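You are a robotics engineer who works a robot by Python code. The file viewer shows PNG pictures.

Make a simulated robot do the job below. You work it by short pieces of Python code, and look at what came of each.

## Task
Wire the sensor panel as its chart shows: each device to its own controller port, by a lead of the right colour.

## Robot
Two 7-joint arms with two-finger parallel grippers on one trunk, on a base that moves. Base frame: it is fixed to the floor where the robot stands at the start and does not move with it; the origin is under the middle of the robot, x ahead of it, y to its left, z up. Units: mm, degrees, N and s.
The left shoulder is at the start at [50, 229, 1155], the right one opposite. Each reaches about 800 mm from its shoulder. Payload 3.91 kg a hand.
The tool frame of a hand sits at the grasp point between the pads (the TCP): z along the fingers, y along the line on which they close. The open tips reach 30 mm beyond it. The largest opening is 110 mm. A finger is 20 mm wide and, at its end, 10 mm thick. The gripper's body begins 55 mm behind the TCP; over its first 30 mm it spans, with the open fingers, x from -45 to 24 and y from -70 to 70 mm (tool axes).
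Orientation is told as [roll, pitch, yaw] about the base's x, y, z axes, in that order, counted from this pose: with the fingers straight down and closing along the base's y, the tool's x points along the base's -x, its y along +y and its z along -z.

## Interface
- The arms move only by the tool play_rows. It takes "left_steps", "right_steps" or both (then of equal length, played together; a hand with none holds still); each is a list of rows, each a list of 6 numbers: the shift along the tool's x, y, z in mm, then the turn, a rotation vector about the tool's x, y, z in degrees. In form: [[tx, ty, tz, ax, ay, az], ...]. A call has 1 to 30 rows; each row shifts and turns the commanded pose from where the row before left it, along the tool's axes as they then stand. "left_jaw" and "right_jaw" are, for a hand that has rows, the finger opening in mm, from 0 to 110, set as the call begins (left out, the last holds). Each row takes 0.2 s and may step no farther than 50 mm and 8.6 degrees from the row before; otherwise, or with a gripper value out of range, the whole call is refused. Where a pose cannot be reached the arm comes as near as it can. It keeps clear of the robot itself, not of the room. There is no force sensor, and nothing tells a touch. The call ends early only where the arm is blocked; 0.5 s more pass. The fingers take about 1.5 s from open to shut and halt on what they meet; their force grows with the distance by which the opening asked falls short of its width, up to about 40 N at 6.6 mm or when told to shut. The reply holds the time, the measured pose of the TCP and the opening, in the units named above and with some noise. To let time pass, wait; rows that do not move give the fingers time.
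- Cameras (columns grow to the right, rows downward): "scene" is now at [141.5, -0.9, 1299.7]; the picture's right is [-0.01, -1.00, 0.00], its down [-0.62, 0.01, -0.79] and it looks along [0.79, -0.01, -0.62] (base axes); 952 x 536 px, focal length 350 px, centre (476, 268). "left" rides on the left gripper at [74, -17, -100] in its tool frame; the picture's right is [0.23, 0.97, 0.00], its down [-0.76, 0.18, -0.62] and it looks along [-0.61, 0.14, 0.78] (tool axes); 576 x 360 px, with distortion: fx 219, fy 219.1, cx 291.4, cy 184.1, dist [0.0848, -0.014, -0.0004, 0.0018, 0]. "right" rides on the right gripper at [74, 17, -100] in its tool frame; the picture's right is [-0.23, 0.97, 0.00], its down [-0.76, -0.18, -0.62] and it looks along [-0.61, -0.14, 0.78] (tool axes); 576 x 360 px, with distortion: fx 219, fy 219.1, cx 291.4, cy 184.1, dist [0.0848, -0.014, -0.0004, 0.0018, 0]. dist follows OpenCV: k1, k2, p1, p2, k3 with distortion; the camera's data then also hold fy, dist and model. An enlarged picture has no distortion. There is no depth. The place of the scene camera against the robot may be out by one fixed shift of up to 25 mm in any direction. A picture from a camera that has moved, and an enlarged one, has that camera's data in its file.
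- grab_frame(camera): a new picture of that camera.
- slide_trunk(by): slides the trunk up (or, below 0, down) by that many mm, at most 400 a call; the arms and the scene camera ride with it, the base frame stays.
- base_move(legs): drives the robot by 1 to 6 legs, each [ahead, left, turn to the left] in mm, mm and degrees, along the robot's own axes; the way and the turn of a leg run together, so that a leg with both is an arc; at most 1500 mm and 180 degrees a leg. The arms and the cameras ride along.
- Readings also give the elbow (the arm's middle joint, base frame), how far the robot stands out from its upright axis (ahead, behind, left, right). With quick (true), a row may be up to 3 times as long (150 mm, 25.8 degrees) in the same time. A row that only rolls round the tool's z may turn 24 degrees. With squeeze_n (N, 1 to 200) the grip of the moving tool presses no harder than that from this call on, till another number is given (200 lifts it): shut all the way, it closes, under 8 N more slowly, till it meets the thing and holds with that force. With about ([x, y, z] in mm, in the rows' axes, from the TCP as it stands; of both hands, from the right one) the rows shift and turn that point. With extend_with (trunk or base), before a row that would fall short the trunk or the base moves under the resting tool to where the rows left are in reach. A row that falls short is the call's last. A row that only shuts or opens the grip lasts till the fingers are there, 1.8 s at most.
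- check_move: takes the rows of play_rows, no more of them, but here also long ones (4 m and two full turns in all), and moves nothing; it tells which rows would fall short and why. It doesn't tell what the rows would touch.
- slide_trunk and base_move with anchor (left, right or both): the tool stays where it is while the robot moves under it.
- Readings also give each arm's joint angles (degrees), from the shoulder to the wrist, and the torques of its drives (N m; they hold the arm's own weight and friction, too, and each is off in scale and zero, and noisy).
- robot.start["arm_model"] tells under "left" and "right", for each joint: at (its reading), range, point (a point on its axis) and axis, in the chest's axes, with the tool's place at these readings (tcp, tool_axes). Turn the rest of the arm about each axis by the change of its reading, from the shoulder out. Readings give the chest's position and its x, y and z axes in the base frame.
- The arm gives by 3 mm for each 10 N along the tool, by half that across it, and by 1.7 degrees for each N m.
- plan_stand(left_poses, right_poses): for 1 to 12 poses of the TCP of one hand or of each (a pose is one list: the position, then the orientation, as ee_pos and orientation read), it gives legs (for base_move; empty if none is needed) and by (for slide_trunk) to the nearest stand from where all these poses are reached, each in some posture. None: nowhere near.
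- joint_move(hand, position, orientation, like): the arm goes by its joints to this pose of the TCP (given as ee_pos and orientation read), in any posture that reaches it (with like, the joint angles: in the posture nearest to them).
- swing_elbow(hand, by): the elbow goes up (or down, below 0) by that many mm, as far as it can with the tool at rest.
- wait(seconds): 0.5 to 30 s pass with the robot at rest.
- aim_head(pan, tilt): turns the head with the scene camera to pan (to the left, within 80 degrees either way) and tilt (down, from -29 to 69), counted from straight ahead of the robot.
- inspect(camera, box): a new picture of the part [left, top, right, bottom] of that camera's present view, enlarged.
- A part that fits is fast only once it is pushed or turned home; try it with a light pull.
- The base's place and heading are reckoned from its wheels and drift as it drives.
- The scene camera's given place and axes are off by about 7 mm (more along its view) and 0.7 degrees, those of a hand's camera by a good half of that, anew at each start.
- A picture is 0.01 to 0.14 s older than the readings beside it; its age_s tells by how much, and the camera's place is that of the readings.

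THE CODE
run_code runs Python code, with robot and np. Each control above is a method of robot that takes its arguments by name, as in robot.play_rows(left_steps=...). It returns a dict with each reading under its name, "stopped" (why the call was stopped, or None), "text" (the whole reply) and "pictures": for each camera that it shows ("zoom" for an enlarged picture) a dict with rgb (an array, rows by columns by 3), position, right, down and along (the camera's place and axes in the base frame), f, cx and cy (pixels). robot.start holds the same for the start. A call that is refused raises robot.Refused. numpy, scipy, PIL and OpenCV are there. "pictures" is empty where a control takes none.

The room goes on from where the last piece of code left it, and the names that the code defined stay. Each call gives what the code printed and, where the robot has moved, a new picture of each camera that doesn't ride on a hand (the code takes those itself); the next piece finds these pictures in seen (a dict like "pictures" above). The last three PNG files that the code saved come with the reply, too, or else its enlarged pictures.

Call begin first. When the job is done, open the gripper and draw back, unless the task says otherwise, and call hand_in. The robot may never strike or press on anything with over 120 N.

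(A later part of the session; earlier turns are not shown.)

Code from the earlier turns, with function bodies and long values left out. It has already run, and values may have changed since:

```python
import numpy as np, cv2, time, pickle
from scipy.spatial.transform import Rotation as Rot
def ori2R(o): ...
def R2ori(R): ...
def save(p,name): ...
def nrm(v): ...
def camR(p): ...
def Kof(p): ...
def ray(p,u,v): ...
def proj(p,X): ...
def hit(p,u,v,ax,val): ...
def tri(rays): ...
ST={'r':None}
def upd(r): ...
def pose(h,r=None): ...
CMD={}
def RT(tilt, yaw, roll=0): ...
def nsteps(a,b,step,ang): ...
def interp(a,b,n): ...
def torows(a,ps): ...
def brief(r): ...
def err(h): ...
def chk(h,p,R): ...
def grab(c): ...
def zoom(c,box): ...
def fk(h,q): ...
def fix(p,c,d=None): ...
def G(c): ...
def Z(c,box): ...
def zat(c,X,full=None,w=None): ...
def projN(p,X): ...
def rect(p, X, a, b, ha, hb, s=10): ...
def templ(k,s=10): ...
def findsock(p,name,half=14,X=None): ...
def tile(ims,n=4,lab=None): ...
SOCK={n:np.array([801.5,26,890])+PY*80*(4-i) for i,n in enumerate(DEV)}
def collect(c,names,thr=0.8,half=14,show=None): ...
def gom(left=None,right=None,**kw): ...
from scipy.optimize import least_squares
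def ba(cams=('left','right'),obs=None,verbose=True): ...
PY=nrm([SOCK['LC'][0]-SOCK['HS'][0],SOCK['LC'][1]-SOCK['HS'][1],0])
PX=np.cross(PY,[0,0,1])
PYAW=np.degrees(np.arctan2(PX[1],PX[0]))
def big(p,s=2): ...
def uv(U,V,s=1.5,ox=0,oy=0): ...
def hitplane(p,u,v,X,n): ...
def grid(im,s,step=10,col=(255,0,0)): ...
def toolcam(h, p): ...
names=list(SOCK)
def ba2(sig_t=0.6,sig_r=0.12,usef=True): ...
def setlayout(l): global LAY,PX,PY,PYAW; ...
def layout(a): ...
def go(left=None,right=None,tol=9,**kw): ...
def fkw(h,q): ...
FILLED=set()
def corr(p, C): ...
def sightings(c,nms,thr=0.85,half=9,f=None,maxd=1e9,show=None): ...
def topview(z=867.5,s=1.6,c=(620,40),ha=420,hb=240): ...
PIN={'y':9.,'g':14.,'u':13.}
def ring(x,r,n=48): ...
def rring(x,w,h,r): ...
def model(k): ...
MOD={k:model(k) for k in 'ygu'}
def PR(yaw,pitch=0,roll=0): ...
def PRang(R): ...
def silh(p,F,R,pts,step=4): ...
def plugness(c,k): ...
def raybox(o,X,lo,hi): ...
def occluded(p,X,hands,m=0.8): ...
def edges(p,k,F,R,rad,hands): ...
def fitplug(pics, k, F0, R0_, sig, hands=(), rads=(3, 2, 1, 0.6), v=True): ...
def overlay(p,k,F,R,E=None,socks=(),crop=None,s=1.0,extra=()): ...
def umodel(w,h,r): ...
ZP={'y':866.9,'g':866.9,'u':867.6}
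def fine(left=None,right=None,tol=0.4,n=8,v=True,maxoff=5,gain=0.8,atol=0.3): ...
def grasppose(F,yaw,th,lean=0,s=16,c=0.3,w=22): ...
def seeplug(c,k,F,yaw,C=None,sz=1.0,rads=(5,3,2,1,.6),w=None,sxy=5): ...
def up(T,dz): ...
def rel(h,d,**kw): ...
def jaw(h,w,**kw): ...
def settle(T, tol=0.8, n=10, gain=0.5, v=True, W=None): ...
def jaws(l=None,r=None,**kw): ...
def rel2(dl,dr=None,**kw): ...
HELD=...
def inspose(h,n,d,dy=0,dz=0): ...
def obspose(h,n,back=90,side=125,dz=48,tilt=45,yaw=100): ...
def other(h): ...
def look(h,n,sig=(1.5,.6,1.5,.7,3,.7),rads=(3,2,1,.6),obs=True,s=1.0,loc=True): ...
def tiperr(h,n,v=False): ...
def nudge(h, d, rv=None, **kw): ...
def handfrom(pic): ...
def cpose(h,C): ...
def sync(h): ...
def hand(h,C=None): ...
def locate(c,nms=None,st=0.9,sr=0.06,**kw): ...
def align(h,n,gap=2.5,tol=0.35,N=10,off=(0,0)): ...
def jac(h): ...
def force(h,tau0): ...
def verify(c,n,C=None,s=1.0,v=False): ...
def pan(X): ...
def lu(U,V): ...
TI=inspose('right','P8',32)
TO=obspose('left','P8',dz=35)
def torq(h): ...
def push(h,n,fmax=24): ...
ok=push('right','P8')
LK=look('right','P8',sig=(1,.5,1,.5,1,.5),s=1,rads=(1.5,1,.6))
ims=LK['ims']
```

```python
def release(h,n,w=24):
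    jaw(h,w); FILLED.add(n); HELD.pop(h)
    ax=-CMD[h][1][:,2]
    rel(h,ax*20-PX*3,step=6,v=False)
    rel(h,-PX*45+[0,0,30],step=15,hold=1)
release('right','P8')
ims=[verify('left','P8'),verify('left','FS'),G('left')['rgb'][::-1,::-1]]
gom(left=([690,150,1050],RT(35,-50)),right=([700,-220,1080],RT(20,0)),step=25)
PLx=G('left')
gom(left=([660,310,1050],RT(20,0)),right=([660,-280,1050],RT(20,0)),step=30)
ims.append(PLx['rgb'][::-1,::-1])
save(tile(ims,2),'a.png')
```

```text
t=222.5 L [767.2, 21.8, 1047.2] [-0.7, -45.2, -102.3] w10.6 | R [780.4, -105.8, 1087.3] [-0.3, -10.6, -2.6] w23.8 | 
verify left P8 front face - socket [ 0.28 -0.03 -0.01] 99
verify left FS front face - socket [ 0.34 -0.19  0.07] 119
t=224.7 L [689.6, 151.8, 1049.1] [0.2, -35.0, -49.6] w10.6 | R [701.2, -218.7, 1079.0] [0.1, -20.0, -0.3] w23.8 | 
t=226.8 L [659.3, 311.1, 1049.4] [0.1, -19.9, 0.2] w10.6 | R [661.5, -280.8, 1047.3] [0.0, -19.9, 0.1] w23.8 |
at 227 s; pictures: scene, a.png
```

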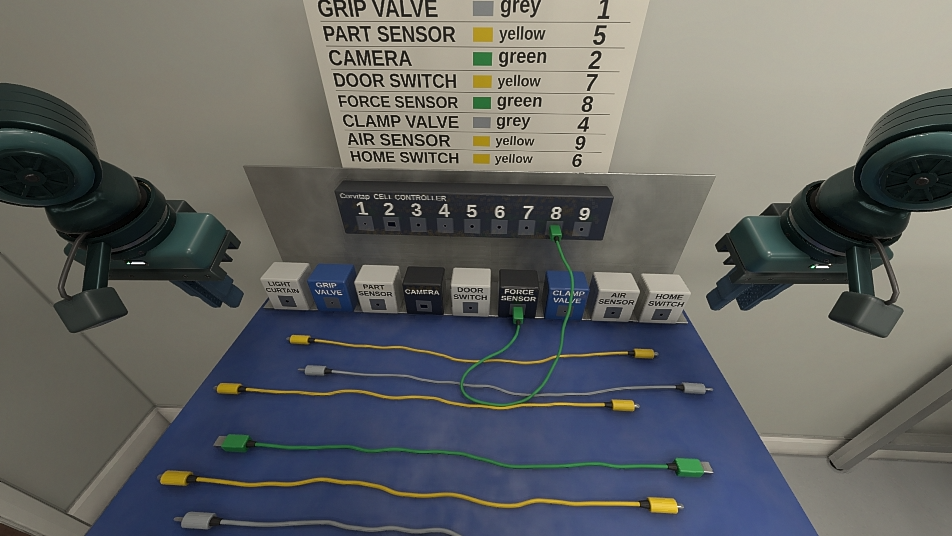

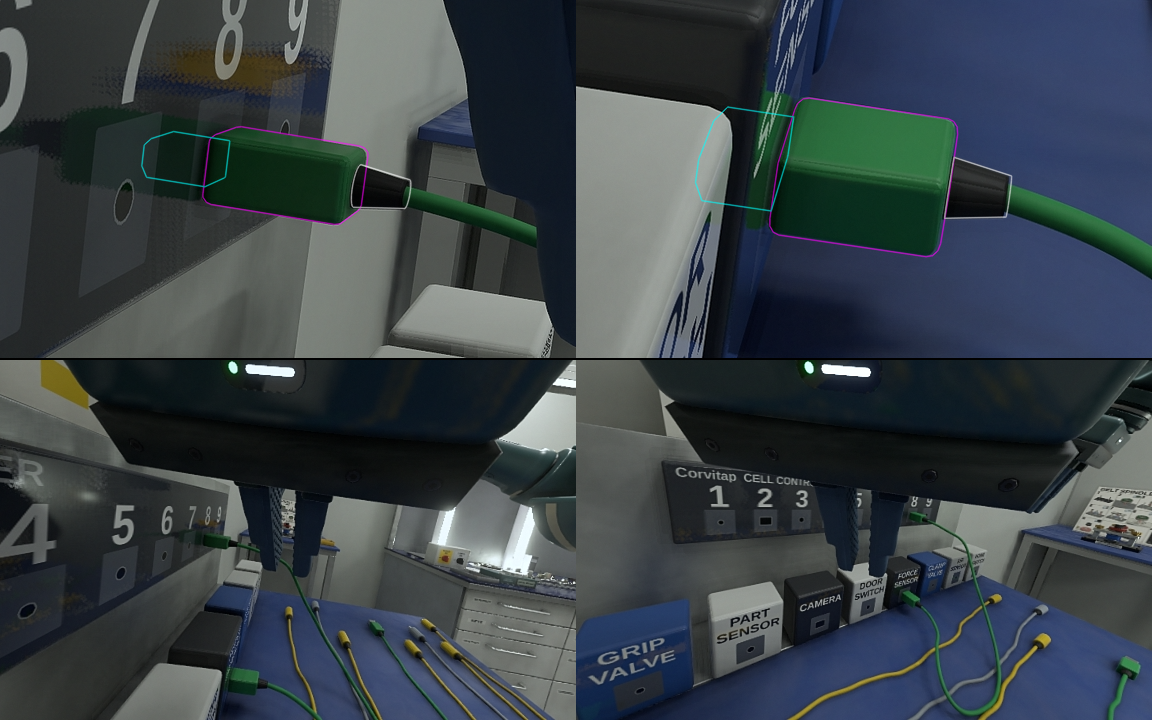

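```python
Cs=locate('scene',st=3,sr=.3,thr=.8)
TEX={}; ims=[]
f=G('scene')
for n in names:
    z=corr(zat('scene',SOCK[n]+[0,0,18],f),Cs)
    TEX[n]=rect(z,SOCK[n]+[0,0,18],-PY,[0,0,-1],32,32,s=8)
    ims.append(grid(cv2.resize(TEX[n],None,fx=.375,fy=.375,interpolation=cv2.INTER_AREA),3,10))
save(tile(ims,9),'a.png')
save(topview(867.4),'b.png')
```

```text
locate scene ['LC', 'GV', 'PS', 'CAM', 'DS', 'CV', 'AS', 'HS', 'P1', 'P2', 'P3', 'P4', 'P5', 'P6', 'P7', 'P9'] [-0.18  0.   -0.12 -0.   -0.02  0.01] res max 0.05
at 227 s; pictures: a.png, b.png
```

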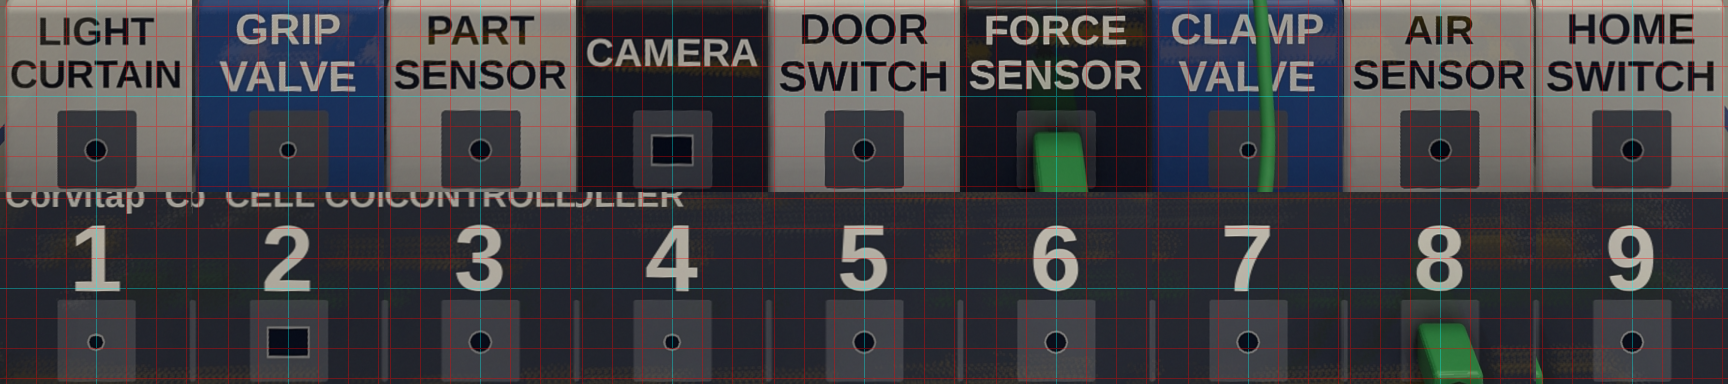

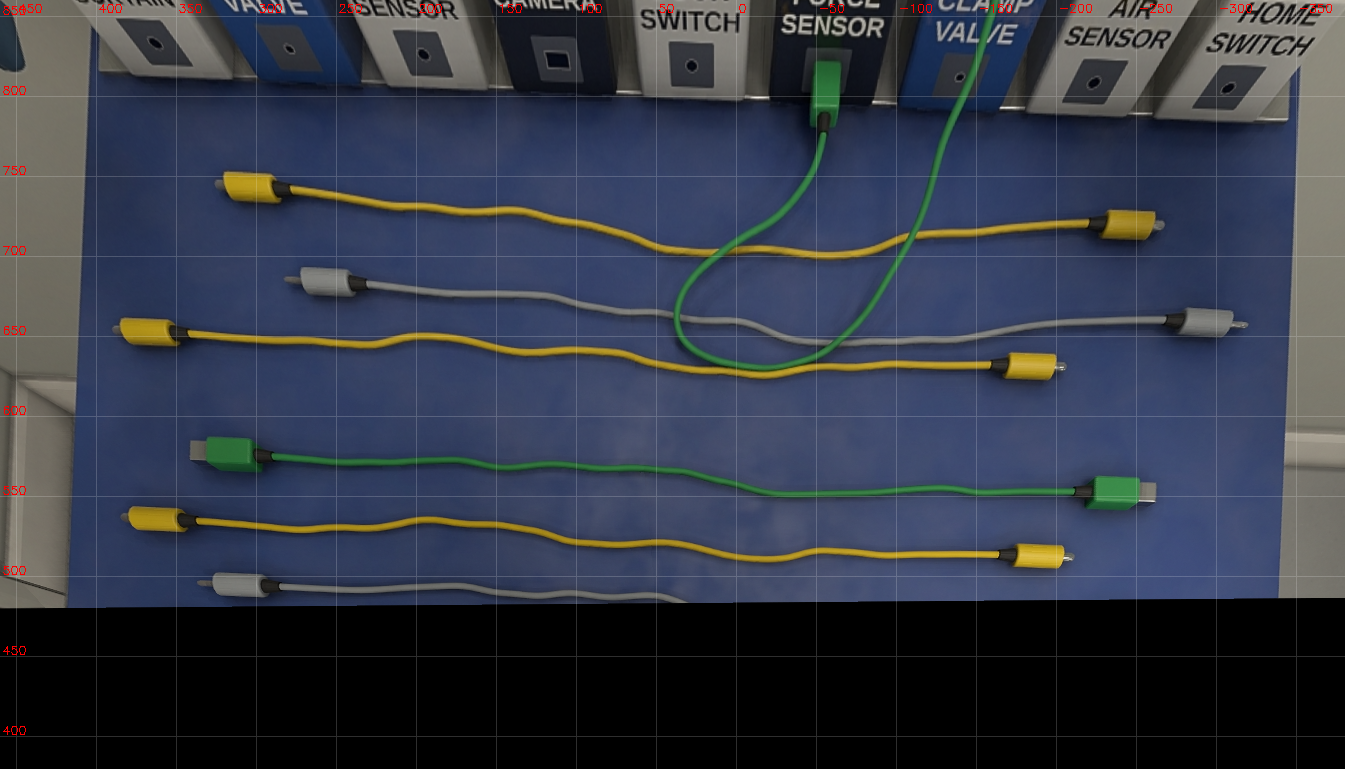

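```python
src7 = r'''
def gray(im): 
    g=cv2.cvtColor(im,cv2.COLOR_RGB2GRAY).astype(np.float32); return cv2.GaussianBlur(g,(0,0),1.5)-cv2.GaussianBlur(g,(0,0),14)
PATCH={}
for n in names:
    L=[(0,26,10,10)] if n[0]=='P' and n[1].isdigit() else [(-15,32 if n=='CAM' else 25,11,6.5),(15,32 if n=='CAM' else 25,11,6.5)]
    if n=='CV': L=[(15,25,11,6.5),(-17,25,8,6.5)]
    g=gray(TEX[n]); PATCH[n]=[]
    for dy,dz,ha,hb in L:
        u=256-int(dy*8); v=256-int((dz-18)*8); PATCH[n].append((dy,dz,ha,hb,g[v-int(hb*8):v+int(hb*8)+1,u-int(ha*8):u+int(ha*8)+1].copy()))
def findpatch(p,n,pt,half=5):
    dy,dz,ha,hb,t=pt; X=SOCK[n]+PY*dy+[0,0,dz]
    H,W=p['rgb'].shape[:2]
    cs=projN(p,np.array([X+PY*a*ha+[0,0,b*hb] for a in (-1,1) for b in (-1,1)]))
    if cs.min()<0 or cs[:,0].max()>W or cs[:,1].max()>H: return None,0
    g=gray(rect(p,X,-PY,[0,0,-1],ha+half,hb+half,s=8))
    m=cv2.matchTemplate(g,t,cv2.TM_CCOEFF_NORMED); _,sc,_,(j,i)=cv2.minMaxLoc(m)
    if not(0<j<m.shape[1]-1 and 0<i<m.shape[0]-1): return None,0
    dj=.5*(m[i,j-1]-m[i,j+1])/(m[i,j-1]-2*m[i,j]+m[i,j+1]-1e-9); di=.5*(m[i-1,j]-m[i+1,j])/(m[i-1,j]-2*m[i,j]+m[i+1,j]-1e-9)
    a=(j+dj-(m.shape[1]-1)/2)/8; b=(i+di-(m.shape[0]-1)/2)/8
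    return (X,X-PY*a+[0,0,-b]),sc
def locate(c,nms=None,st=0.8,sr=0.06,v=True,thr=.85,maxd=700,nmax=8,half=5,**kw):
    f=G(c); H,W=f['rgb'].shape[:2]; o=f['position']; S=[]; cnt=0
    if c=='scene': nmax=18; st=max(st,2); sr=max(sr,.15)
    cand=sorted(nms or names,key=lambda n:np.linalg.norm(SOCK[n]-o))
    for n in cand:
        w=SOCK[n]-o; dist=np.linalg.norm(w); cc=camR(f).T@w
        if cc[2]<0.45*dist or dist>maxd or abs(w@PX)<0.2*dist: continue
        u,v_=proj(f,SOCK[n]+[0,0,0 if n not in FILLED else 25])
        if not(8<u<W-8 and 8<v_<H-8): continue
        if c!='scene' and v_>208+(u-120 if c=='left' else W-120-u)*0.12 and 70<u<500: continue
        z=zat(c,SOCK[n]+[0,0,13 if n not in FILLED else 25],f,w=None if dist>170 else 120); k=len(S)
        if n not in FILLED:
            Y,sc,im=findsock(z,n,half+7)
            if sc>thr and np.linalg.norm(Y-SOCK[n])<half+4: S.append((n,SOCK[n],nrm(Y-z['position']),z['position'],.08))
        for pt in PATCH[n]:
            q,sc=findpatch(z,n,pt,half)
            if sc>.85: S.append((n.lower(),q[0],nrm(q[1]-z['position']),z['position'],.16))
        cnt+=len(S)>k
        if cnt>=nmax: break
    if not S:
        if v: print('no landmarks seen by',c)
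        return None
    X=np.array([s[1] for s in S]); D=np.array([s[2] for s in S]); O=np.array([s[3] for s in S]); sg=np.array([s[4] for s in S])
    def res(x,full=False):
        dr=Rot.from_rotvec(x[3:],degrees=True).apply(D); w=X-(O+x[:3]); e=w-dr*np.sum(w*dr,1)[:,None]
        if full: return e
        return np.concatenate([(e/sg[:,None]).ravel(),x[:3]/st,x[3:]/sr])
    s=least_squares(res,np.zeros(6),loss='soft_l1',f_scale=2)
    en=np.linalg.norm(res(s.x,True),axis=1); cov=np.linalg.inv(s.jac.T@s.jac)
    LOCQ[c]=(len(S),np.sqrt(np.diag(cov))[:3],en.max())
    if v: print('locate',c,' '.join(q[0] for q in S),s.x[:3],'sd',LOCQ[c][1],'res max %.2f'%en.max())
    return (o,s.x[:3],Rot.from_rotvec(s.x[3:],degrees=True).as_matrix())
LOCQ={}
def tiperr(h,n,v=False):
    C=locate(h,v=v,nmax=5,maxd=400); p,R=cpose(h,C); H=HELD[h]; Rp=R@H['R']
    if C is None or LOCQ[h][1].max()>.45: print('   weak fix',LOCQ.get(h))
    tip=p+R@H['F']+Rp@[PIN[H['k']],0,0]; B=PR(PYAW)
    return B.T@(tip-SOCK[n]),Rot.from_matrix(B.T@Rp).as_rotvec(degrees=True)
PK={}
def pickstep(dz,tol=None,v=True,rads=(4,2.5,1.5,.7),move=True):
    # look at each plug with its hand's camera, and move to dz above the grasp
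    a={}; ims=[]; worst=0
    for h,q in PK.items():
        C=locate(h,v=False,nmax=4)
        sz=.6 if C is None else max(.25,LOCQ[h][1][2])
        z=corr(zat(h,q['F']+PR(q['yaw'])@[-12,0,0]),C); p,R=handfrom(z)
        F0=np.array([q['F'][0],q['F'][1],ZP[q['k']]+q.get('dz',0)])
        F,Rp,E=fitplug([z],q['k'],F0,PR(q['yaw']),[3,3,sz,.1,.1,3],hands=[(p,R,ST['r'][h+'_width'])],rads=rads,v=False)
        ims.append(overlay(z,q['k'],F,Rp,E[0])); q['F']=F; q['yaw']=PRang(Rp)[0]
        T=grasppose(F,q['yaw'],q['th'],q.get('lean',0),s=q.get('s',16.5),c=q.get('c',0.2)+F[2]-ZP[q['k']]-q.get('dz',0))
        d=T[0]+[0,0,dz]-p; dR=T[1]@R.T; ang=np.degrees(Rot.from_matrix(dR).magnitude())
        q['Ft']=R.T@(F-p); q['Rt']=R.T@Rp
        if v: print(' ',h,'F',F,'yaw %.1f'%q['yaw'],'n',len(E[0][0]),'lm',None if C is None else LOCQ[h][0],'move',d,'%.1f'%ang)
        if tol is None or np.linalg.norm(d*[1,1,1.3])>tol or ang>1.5: a[h]=(CMD[h][0]+d,dR@CMD[h][1] if ang>.6 else CMD[h][1])
    if a and move: go(step=6,ang=4,hold=1,v=False,tol=15,**a)
    return ims,bool(a)
def hover(k,L=None,Rr=None,th=15,hz=40,w=27,scene=True):
    PK.clear(); ims=[]; T={}
    for h,q in (('left',L),('right',Rr)):
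        if q is None: continue
        F,yaw=np.array([q[0],q[1],ZP[k]]),q[2]
        if scene:
            F,yaw,im=seeplug('scene',k,F,yaw,sz=.1); ims.append(im)
        PK[h]=dict(k=k,F=F,yaw=yaw,th=th); T[h]=up(grasppose(F,yaw,th),hz)
    return T,ims
def closeon():
    r=jaws(l=0 if 'left' in PK else None,r=0 if 'right' in PK else None,squeeze_n=200); print(brief(r))
    for h,q in PK.items():
        Ft=q['Ft'].copy(); Ft[1]=0
        ypr=PRang(RT(0,0)@q['Rt'])
        HELD[h]=dict(k=q['k'],F=Ft,R=RT(0,0).T@PR(0,ypr[1],0))
def inhand(h,s=1.0,rads=(2,1.5,1,.6),upd_=True):
    H=HELD[h]; f=G(h); p,R=handfrom(f); z=zat(h,p+R@(H['F']+H['R']@[-12,0,0]),f); p,R=handfrom(z)
    F,Rp,E=fitplug([z],H['k'],p+R@H['F'],R@H['R'],[1,.15,.6,.2,1,.3],hands=[(p,R,ST['r'][h+'_width'])],rads=rads,v=False)
    print(' inhand',h,'was',H['F'],'now',R.T@(F-p),PRang(RT(0,0)@R.T@Rp),len(E[0][0]))
    if upd_: H['F']=R.T@(F-p); H['R']=R.T@Rp
    return overlay(z,H['k'],F,Rp,E[0],s=s)
'''
open('h7.py','w').write(src7); exec(src7)
locate('scene');locate('left');locate('right')
T,ims=hover('y',(744,319,85),(719,-259,-90))
gom(left=([700,300,1000],RT(15,45)),right=([690,-250,1000],RT(15,-45)),lj=27,rj=27,v=False)
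gom(**T,step=20,hold=1)
i2,_=pickstep(15); i3,_=pickstep(0)
save(tile(ims+i2+i3,2),'a.png')
```

```text
locate scene P6 p6 P5 p5 P7 p7 P4 p4 p8 P3 p3 P9 p9 P2 p2 DS ds ds fs fs P1 p1 CAM cam cam CV cv cv PS ps ps AS as as GV gv gv HS hs hs LC lc lc [0.11 0.13 0.14] sd [0.33 0.17 0.36] res max 0.08
locate left GV gv gv LC lc PS ps ps CAM cam cam P4 p4 P5 DS ds ds [-0.4  -1.02  0.03] sd [0.19 0.25 0.25] res max 0.25
locate right HS hs AS as as CV cv cv P7 p7 fs P6 DS ds [-0.31  0.31  0.92] sd [0.17 0.23 0.26] res max 0.28
fit y F [743.59 315.52 867.39] ypr [86.7  0.   0. ] n [70] med 0.10 dx [-3.5  -0.31 -0.01  0.   -0.    1.7 ]
fit y F [ 718.79 -257.72  867.4 ] ypr [-92.47   0.    -0.  ] n [75] med 0.09 dx [-1.27  0.39 -0.01 -0.   -0.   -2.47]
t=230.4 L [741.8, 292.7, 933.5] [0.4, -15.0, 86.6] w27.5 | R [719.3, -233.2, 932.9] [-0.3, -14.8, -91.9] w26.8 | 
  left F [743.35 315.54 867.47] yaw 86.8 n 125 lm 3 move [  1.97  -0.56 -26.57] 0.4
  right F [ 718.62 -257.67  867.42] yaw -92.6 n 132 lm 3 move [  1.11  -0.98 -26.38] 0.7
  left F [743.6  315.78 867.13] yaw 86.8 n 131 lm 2 move [ -0.09  -0.22 -14.52] 0.3
  right F [ 718.61 -257.86  867.18] yaw -92.5 n 140 lm 3 move [ -1.42   1.23 -14.49] 0.3
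at 233 s; pictures: scene, a.png
```

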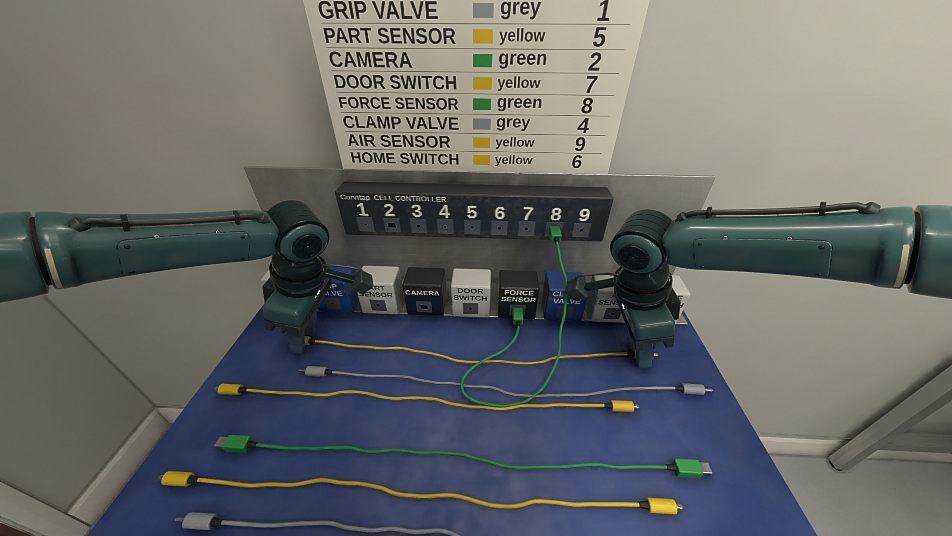

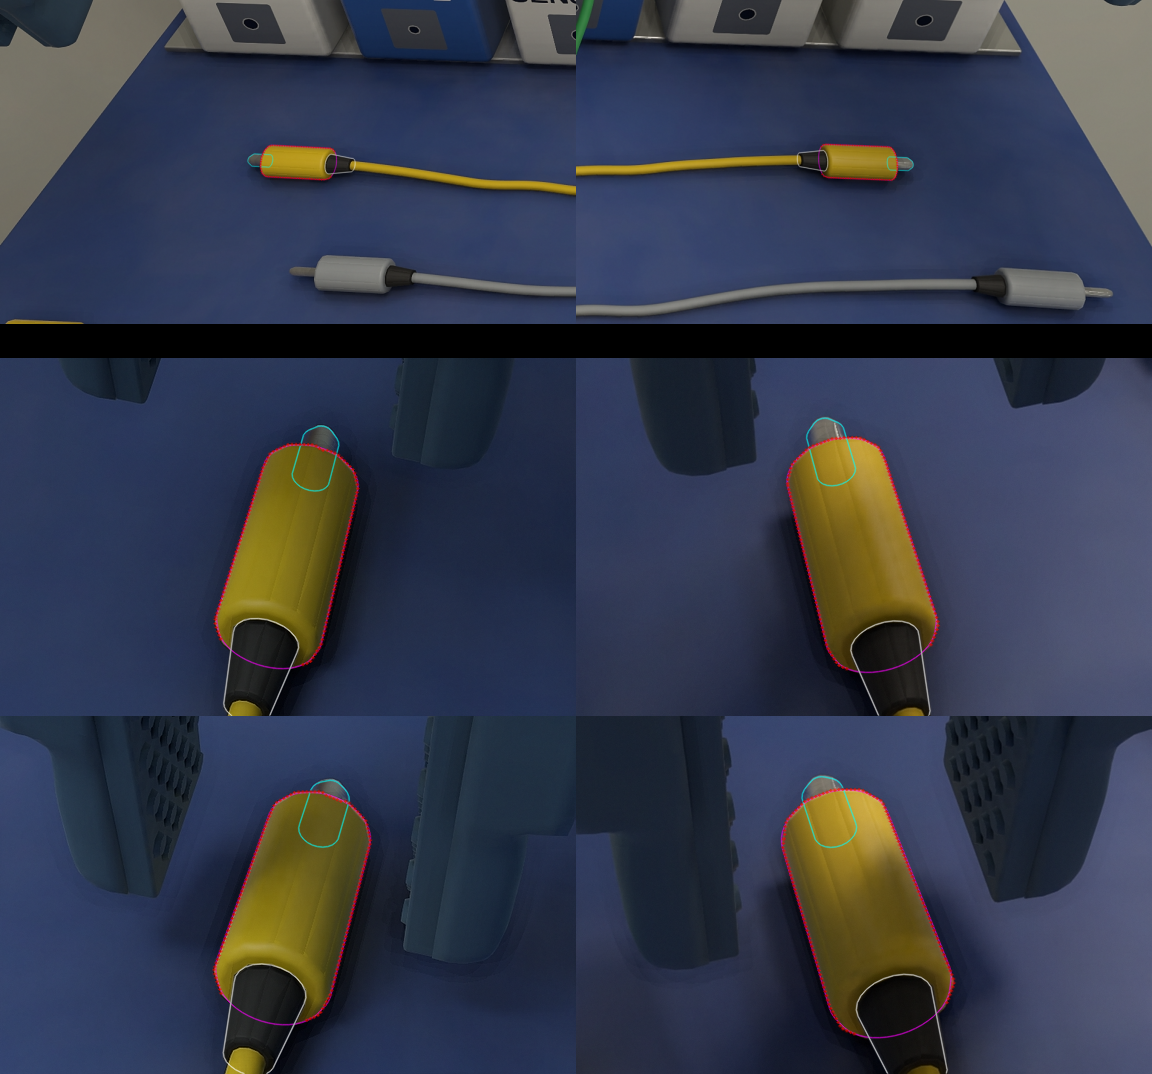

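```python
def finishpick():
    for i in range(4):
        ims,m=pickstep(0,tol=1.1,rads=(2,1.2,.6),move=i<3)
        if not m: break
    closeon()
    return [inhand(h) for h in PK]
ims=finishpick()
rel2([0,-2,12],[0,2,12],step=4,v=False)
rel2([-60,-6,18],[-60,6,18],step=12,v=False)
rel2([-110,-4,10],[-95,4,10],step=15,hold=1)
ims+=[inhand(h) for h in PK]
save(tile(ims,2),'a.png')
```

```text
left F [743.29 315.74 867.17] yaw 86.5 n 132 lm 2 move [-0.02  1.08 -1.22] 0.3
  right F [ 718.71 -257.89  867.14] yaw -92.7 n 130 lm 2 move [ 0.   -1.51 -0.06] 0.4
  left F [743.52 315.84 867.09] yaw 86.7 n 134 lm 2 move [-0.22  0.35 -0.39] 0.3
  right F [ 718.64 -257.92  867.15] yaw -92.6 n 139 lm 2 move [-0.49 -0.27 -0.19] 0.2
t=234.5 L [743.9, 292.9, 891.8] [0.0, -14.7, 86.6] w12.5 | R [719.5, -234.3, 891.3] [0.0, -15.0, -92.6] w12.3 | 
 inhand left was [-16.26   0.    30.06] now [-15.95  -0.08  30.11] [ -0.14 -13.95  -0.03] 78
 inhand right was [-16.18   0.    29.89] now [-16.54   0.24  30.09] [  0.25 -14.11   0.07] 77
t=239.2 L [574.2, 282.5, 931.3] [0.1, -14.8, 86.6] w12.5 | R [564.3, -223.0, 932.4] [0.2, -15.1, -92.5] w12.3 | 
 inhand left was [-15.95  -0.08  30.11] now [-16.01  -0.12  30.08] [ -0.32 -13.36  -0.07] 76
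 inhand right was [-16.54   0.24  30.09] now [-16.46   0.26  29.92] [  0.49 -13.98   0.12] 72
at 239 s; pictures: scene, a.png
```

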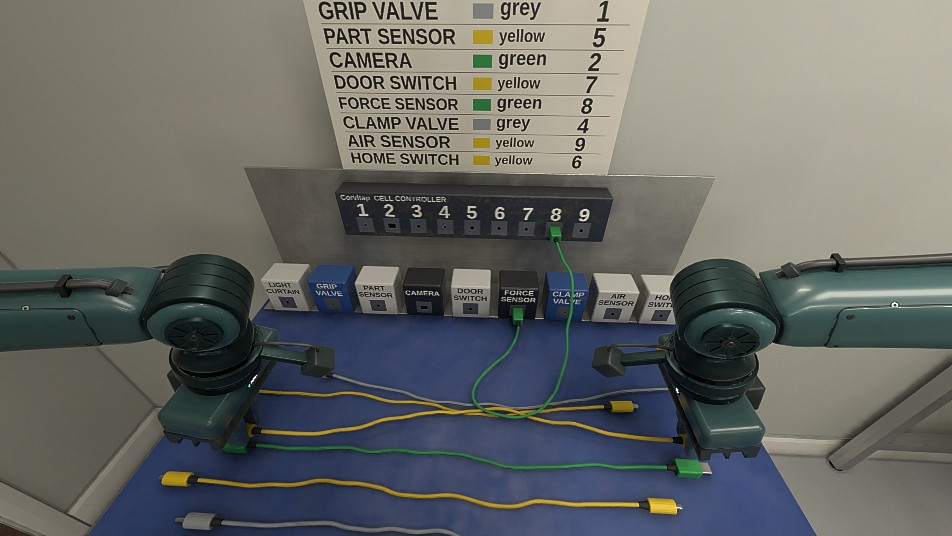

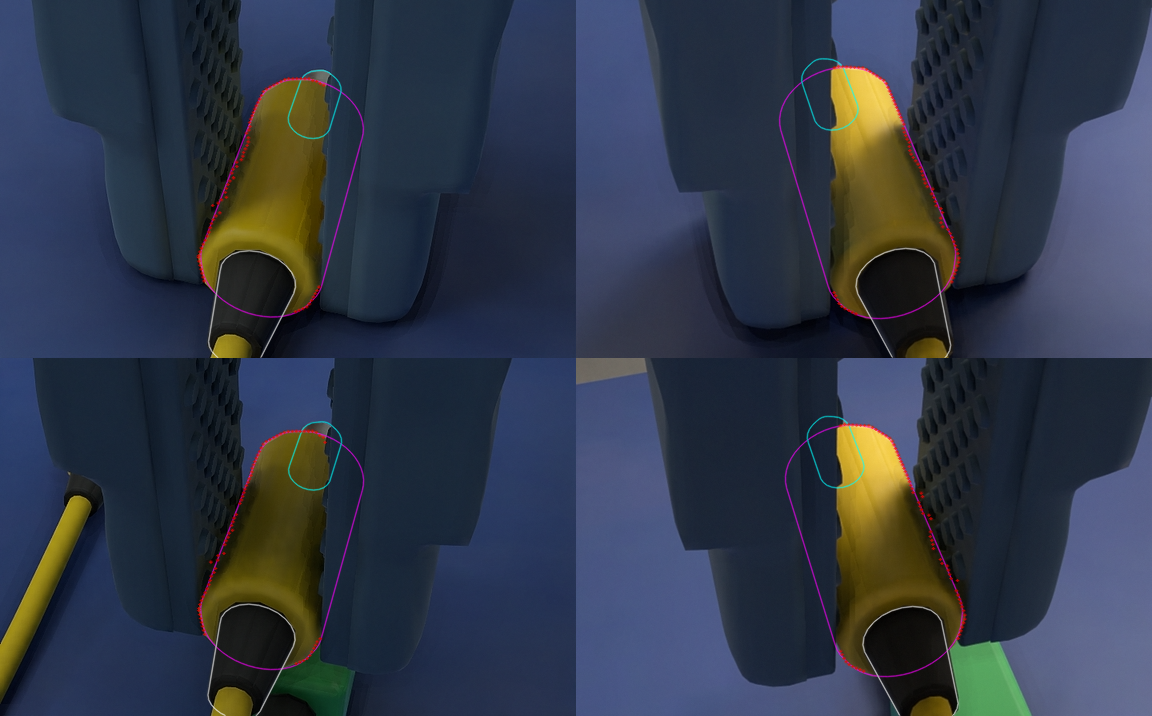

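```python
rel2([-55,0,25],[-50,0,25],step=12,hold=1)
ims=[cv2.resize(Z('scene',[330,300,680,497])['rgb'],None,fx=.8,fy=.8,interpolation=cv2.INTER_AREA)]
rel2([0,-5,50],[0,5,50],step=12,hold=1)
ims+=[cv2.resize(Z('scene',[330,300,680,497])['rgb'],None,fx=.8,fy=.8,interpolation=cv2.INTER_AREA)]
save(tile(ims,2),'a.png')
```

```text
t=241.0 L [517.8, 282.9, 956.3] [0.1, -14.6, 86.7] w12.5 | R [515.8, -223.5, 958.6] [0.1, -15.1, -92.5] w12.3 | 
t=242.7 L [518.0, 277.0, 1006.2] [0.1, -14.8, 86.5] w12.5 | R [517.2, -218.6, 1007.1] [0.1, -15.1, -92.5] w12.3 |
at 243 s; pictures: scene, a.png
```

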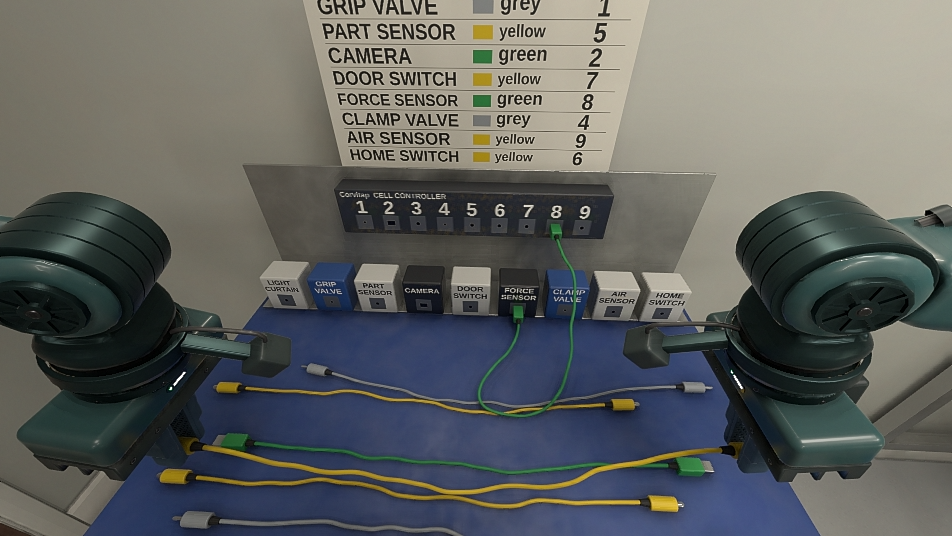

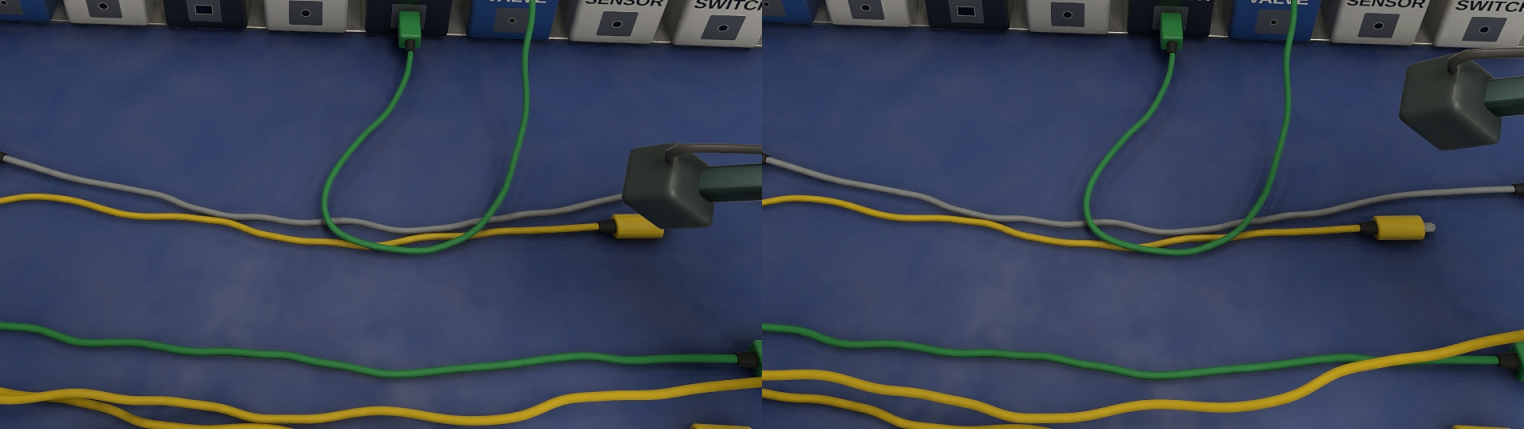

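```python
for h,q in PK.items():
    HELD[h]['R']=RT(0,0).T@PR(0,PRang(RT(0,0)@q['Rt'])[1],0); HELD[h]['R0']=HELD[h]['R'].copy()
gom(left=([600,250,1050],RT(15,60)),right=([590,-190,1050],RT(15,-60)),step=20,ang=6,v=False)
gom(left=([680,150,1060],RT(15,PYAW)),right=([660,-130,1070],RT(20,0)),step=20,ang=6)
TI=inspose('left','P3',110); TO=obspose('right','P3',back=170,dz=45)
print(TI[0],TO[0],chk('right',*TO))
gom(left=TI,right=([670,-80,1070],RT(30,50)),step=20,ang=7,v=False)
gom(right=TO,step=20,ang=7,hold=1)
LK=look('left','P3',sig=(1.5,.4,1.5,.3,2,.5),s=1.3)
save(tile(LK['ims'],2),'a.png')
```

```text
t=247.2 L [680.4, 151.0, 1060.2] [0.1, -14.9, -2.4] w12.5 | R [660.9, -127.7, 1068.7] [0.2, -20.4, -0.4] w12.3 | 
[ 728.55  118.19 1037.51] [ 686.5    -5.28 1057.52] every row is in reach
t=251.7 L [727.9, 117.6, 1038.8] [0.1, -14.8, -2.3] w12.5 | R [685.2, -5.7, 1057.8] [0.1, -44.9, 97.2] w12.3 | 
locate left CAM cam DS ds ds PS ps ps fs fs GV gv gv LC lc lc [-1.03  0.69  0.46] sd [0.22 0.19 0.19] res max 0.14
locate right P5 P4 p4 P3 p3 CAM cam P2 p2 P1 p1 PS ps ps GV gv gv [-0.68  1.42  0.06] sd [0.21 0.12 0.15] res max 0.29
fit y F [ 751.15  117.09 1014.65] ypr [-2.37  0.35  0.05] n [78, 28] med 0.07 dx [-0.88 -0.11  0.52  0.01 -0.33 -0.12]
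in tool [-15.31  -0.26  29.27] [ -0.12 -14.47  -0.02]  tip-socket [-101.54   -0.02    2.19] ypr rel [0.03 0.35 0.05]
at 252 s; pictures: scene, a.png
```

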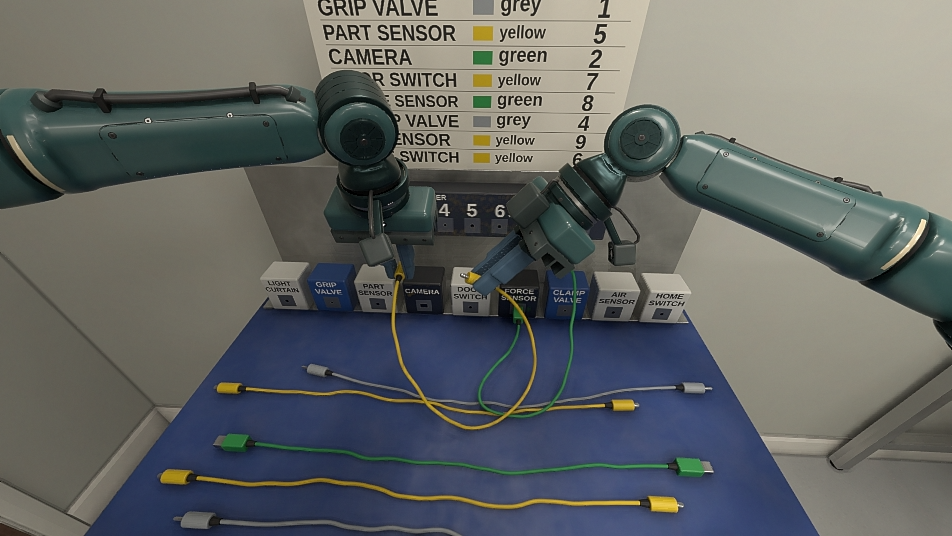

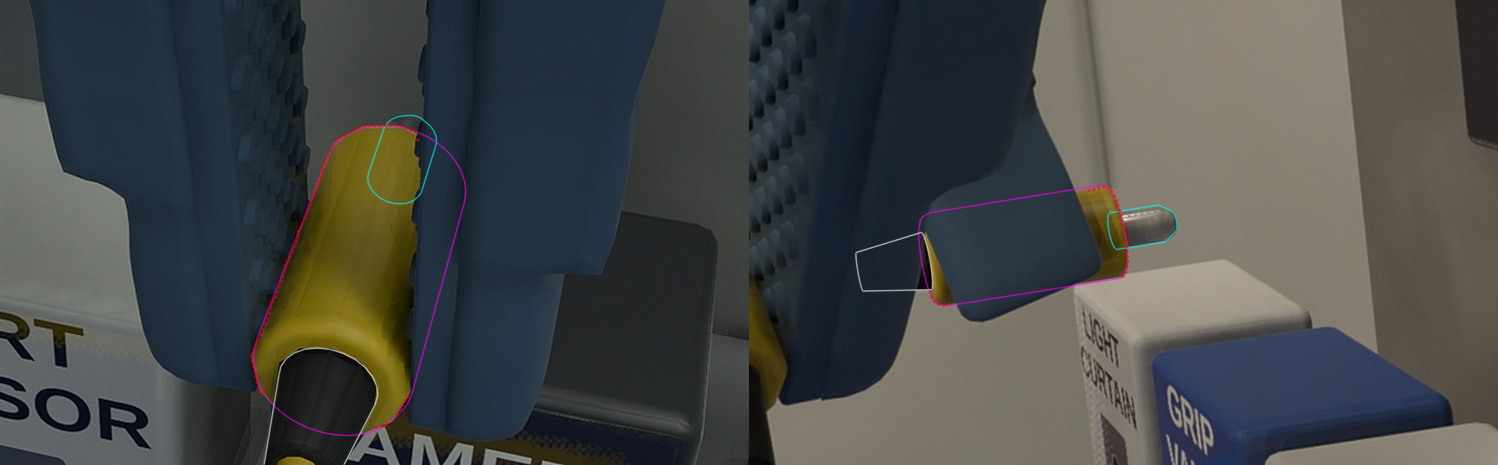

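```python
for k in 'yg': MOD[k]['body'][:,1:]*=6.92/7
HELD['left'].update(F=LK['Ft'],R=LK['Rt'])
def align(h,n,gap=2.5,tol=0.5,N=12,off=(0,0)):
    for i in range(N+1):
        e,a=tiperr(h,n); d=np.array([-gap,off[0],off[1]])-e
        if HELD[h]['k']!='u': a[0]*=0.3
        print('  align',i,e,a)
        if (np.linalg.norm(d[1:])<tol+.025*i and -1<d[0]<1.5 and np.linalg.norm(a)<0.9): return True
        if i==N: return False
        g=np.where(abs(d)>2.5,.9,.65)
        if d[0]>4: d[0]-=1
        nudge(h,d*g,-a*.8 if np.linalg.norm(a)>.6 else None,step=4,hold=1)
def view(h,n=None,s=1.0):
    H=HELD[h]; C=locate(h,v=False,nmax=5); p,R=cpose(h,C); F=p+R@H['F']; Rp=R@H['R']
    z=corr(zat(h,F+Rp@[-4,0,0]),C)
    return overlay(z,H['k'],F,Rp,None,socks=[n] if n else [],s=s)
def full(c,s=1): 
    im=G(c)['rgb'][::-1,::-1]; return im if s==1 else big({'rgb':im},s)
gom(right=([680,-140,1060],RT(25,30)),step=20,ang=7,v=False)
TI=inspose('left','DS',25)
gom(left=(TI[0]+[-25,10,60],TI[1]),step=20,v=False)
gom(left=TI,step=15,hold=1)
ok=align('left','DS')
save(tile([view('left','DS'),full('left'),full('right')],3),'a.png')
```

```text
t=257.2 L [749.6, 27.3, 911.2] [0.2, -14.7, -2.3] w12.5 | R [681.0, -138.6, 1059.6] [0.2, -25.1, 30.1] w12.3 | 
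  align 0 [-16.34  -1.36   0.29] [ 0.05 -0.23  0.06]
  align 1 [-5.81 -0.12  0.91] [ 0.04 -0.08  0.02]
  align 2 [-2.6   0.94  1.12] [ 0.04 -0.14  0.02]
  align 3 [-2.64  1.2   0.04] [ 0.04 -0.16  0.04]
  align 4 [-2.55 -0.59 -0.08] [ 0.05 -0.19  0.01]
at 260 s; pictures: scene, a.png
```

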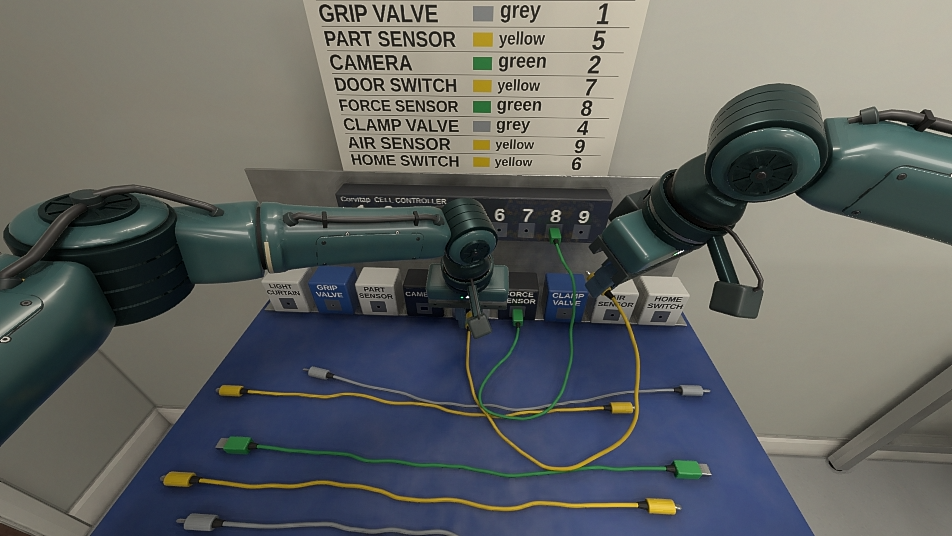

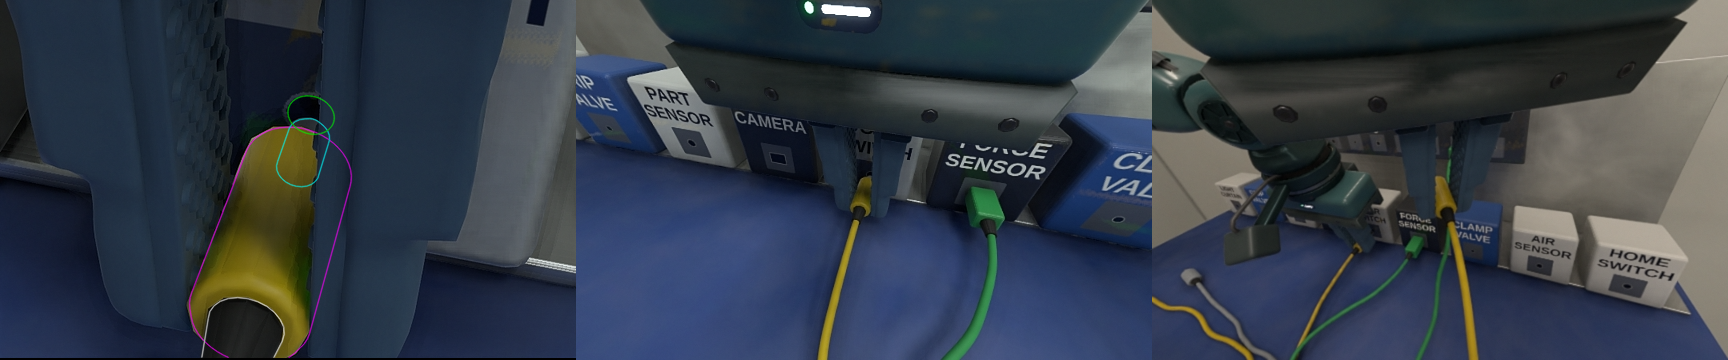

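```python
ok=push('left','DS'); print(ok)
ims=[view('left','DS'),inhand('left',upd_=False)]
save(tile(ims,3),'a.png')
```

```text
push cmd 0.4 [ 0.15 -0.32  0.1 ] [ 0.14 -0.18  0.07] [ 1.49 -0.47 -1.22]
  push cmd 3.4 [ 1.83 -0.34  0.14] [ 0.15 -0.01  0.02] [ 3.19 -0.08  0.03]
  push cmd 6.4 [ 3.32 -0.34  0.12] [ 0.19  0.24 -0.01] [ 5.83 -0.4  -0.87]
  push cmd 9.4 [ 5.34 -0.38  0.07] [0.22 0.43 0.04] [11.77 -0.64 -1.84]
  push cmd 11.4 [ 7.97 -0.31  0.07] [ 0.1   0.37 -0.14] [ 9.31  0.53 -1.67]
  push cmd 13.4 [ 9.28 -0.3   0.09] [ 0.19  0.2  -0.04] [10.13 -0.98 -2.06]
  push cmd 15.4 [ 9.3  -0.29  0.01] [ 0.3   0.64 -0.08] [16.27 -1.49 -2.69]
  pull [ 9.31 -0.33  0.07] [ 0.69 -0.03  0.64]
True
 inhand left was [-15.31  -0.26  29.27] now [-15.24  -0.17  29.14] [ -0.07 -13.75  -0.01] 65
at 267 s; pictures: scene, a.png
```

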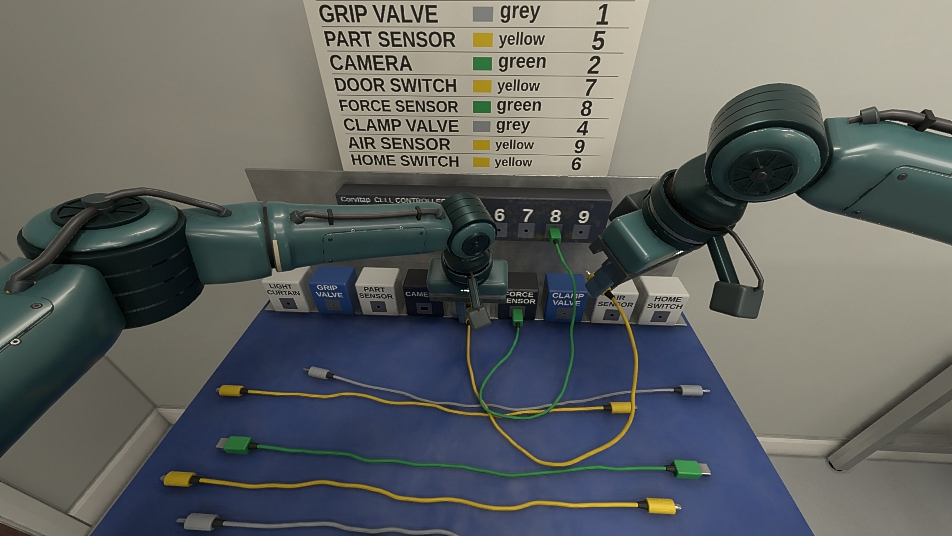

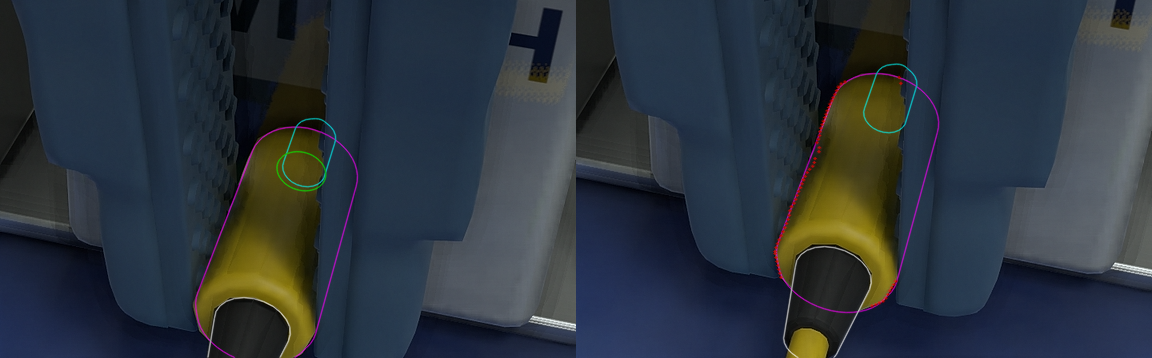

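```python
def pulltest(h,n):
    tau0=torq(h); nudge(h,[-3.5,0,0],step=2,hold=1); e,a=tiperr(h,n); print('  pull',e,force(h,tau0)); nudge(h,[3,0,0],step=2,hold=1)
    return e[0]>PIN[HELD[h]['k']]-.7
print(pulltest('left','DS'))
release('left','DS')
im0=verify('left','DS')
TI=inspose('right','P7',45); TO=obspose('left','P7',dz=35,back=105); print(TI[0],TO[0],chk('left',*TO))
gom(left=([700,110,1040],RT(30,-50)),step=20,ang=7,lj=10,v=False)
gom(left=TO,right=([740,-85,1060],RT(15,PYAW)),step=20,ang=7,v=False)
gom(right=TI,step=15,ang=6,hold=1)
LK=look('right','P7',sig=(1.5,.4,1.5,.3,2,.5))
HELD['right'].update(F=LK['Ft'],R=LK['Rt'])
save(tile([im0]+LK['ims'],3),'a.png')
```

```text
pull [ 9.28 -0.29  0.13] [-7.68 -0.72 -0.01]
True
t=271.0 L [724.9, 30.5, 962.1] [0.1, -14.8, -2.4] w24.2 | R [680.0, -137.7, 1059.5] [0.3, -25.1, 30.0] w12.3 | 
verify left DS front face - socket [ 0.19 -0.1   0.12] 92
[ 785.63  -60.75 1037.18] [ 754.55   65.93 1047.52] every row is in reach
t=276.6 L [754.1, 64.2, 1048.7] [0.2, -44.9, -102.6] w10.1 | R [787.6, -60.8, 1037.4] [0.1, -15.0, -2.5] w12.3 | 
locate right P6 P5 P9 P4 P3 fs fs ds ds CV cv cv [-0.24  0.53  0.48] sd [0.14 0.16 0.13] res max 0.18
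locate left P4 P5 P6 p6 P7 p7 p8 p9 [ 0.37 -0.22  0.1 ] sd [0.31 0.27 0.23] res max 0.25
fit y F [ 810.87  -61.49 1014.1 ] ypr [-2.04  0.29  0.1 ] n [69, 30] med 0.06 dx [-1.02 -0.02  0.42 -0.   -0.32  0.48]
in tool [-15.61   0.36  29.18] [  0.5  -14.63   0.13]  tip-socket [-34.39   0.11   1.62] ypr rel [0.36 0.29 0.1 ]
at 277 s; pictures: scene, a.png
```

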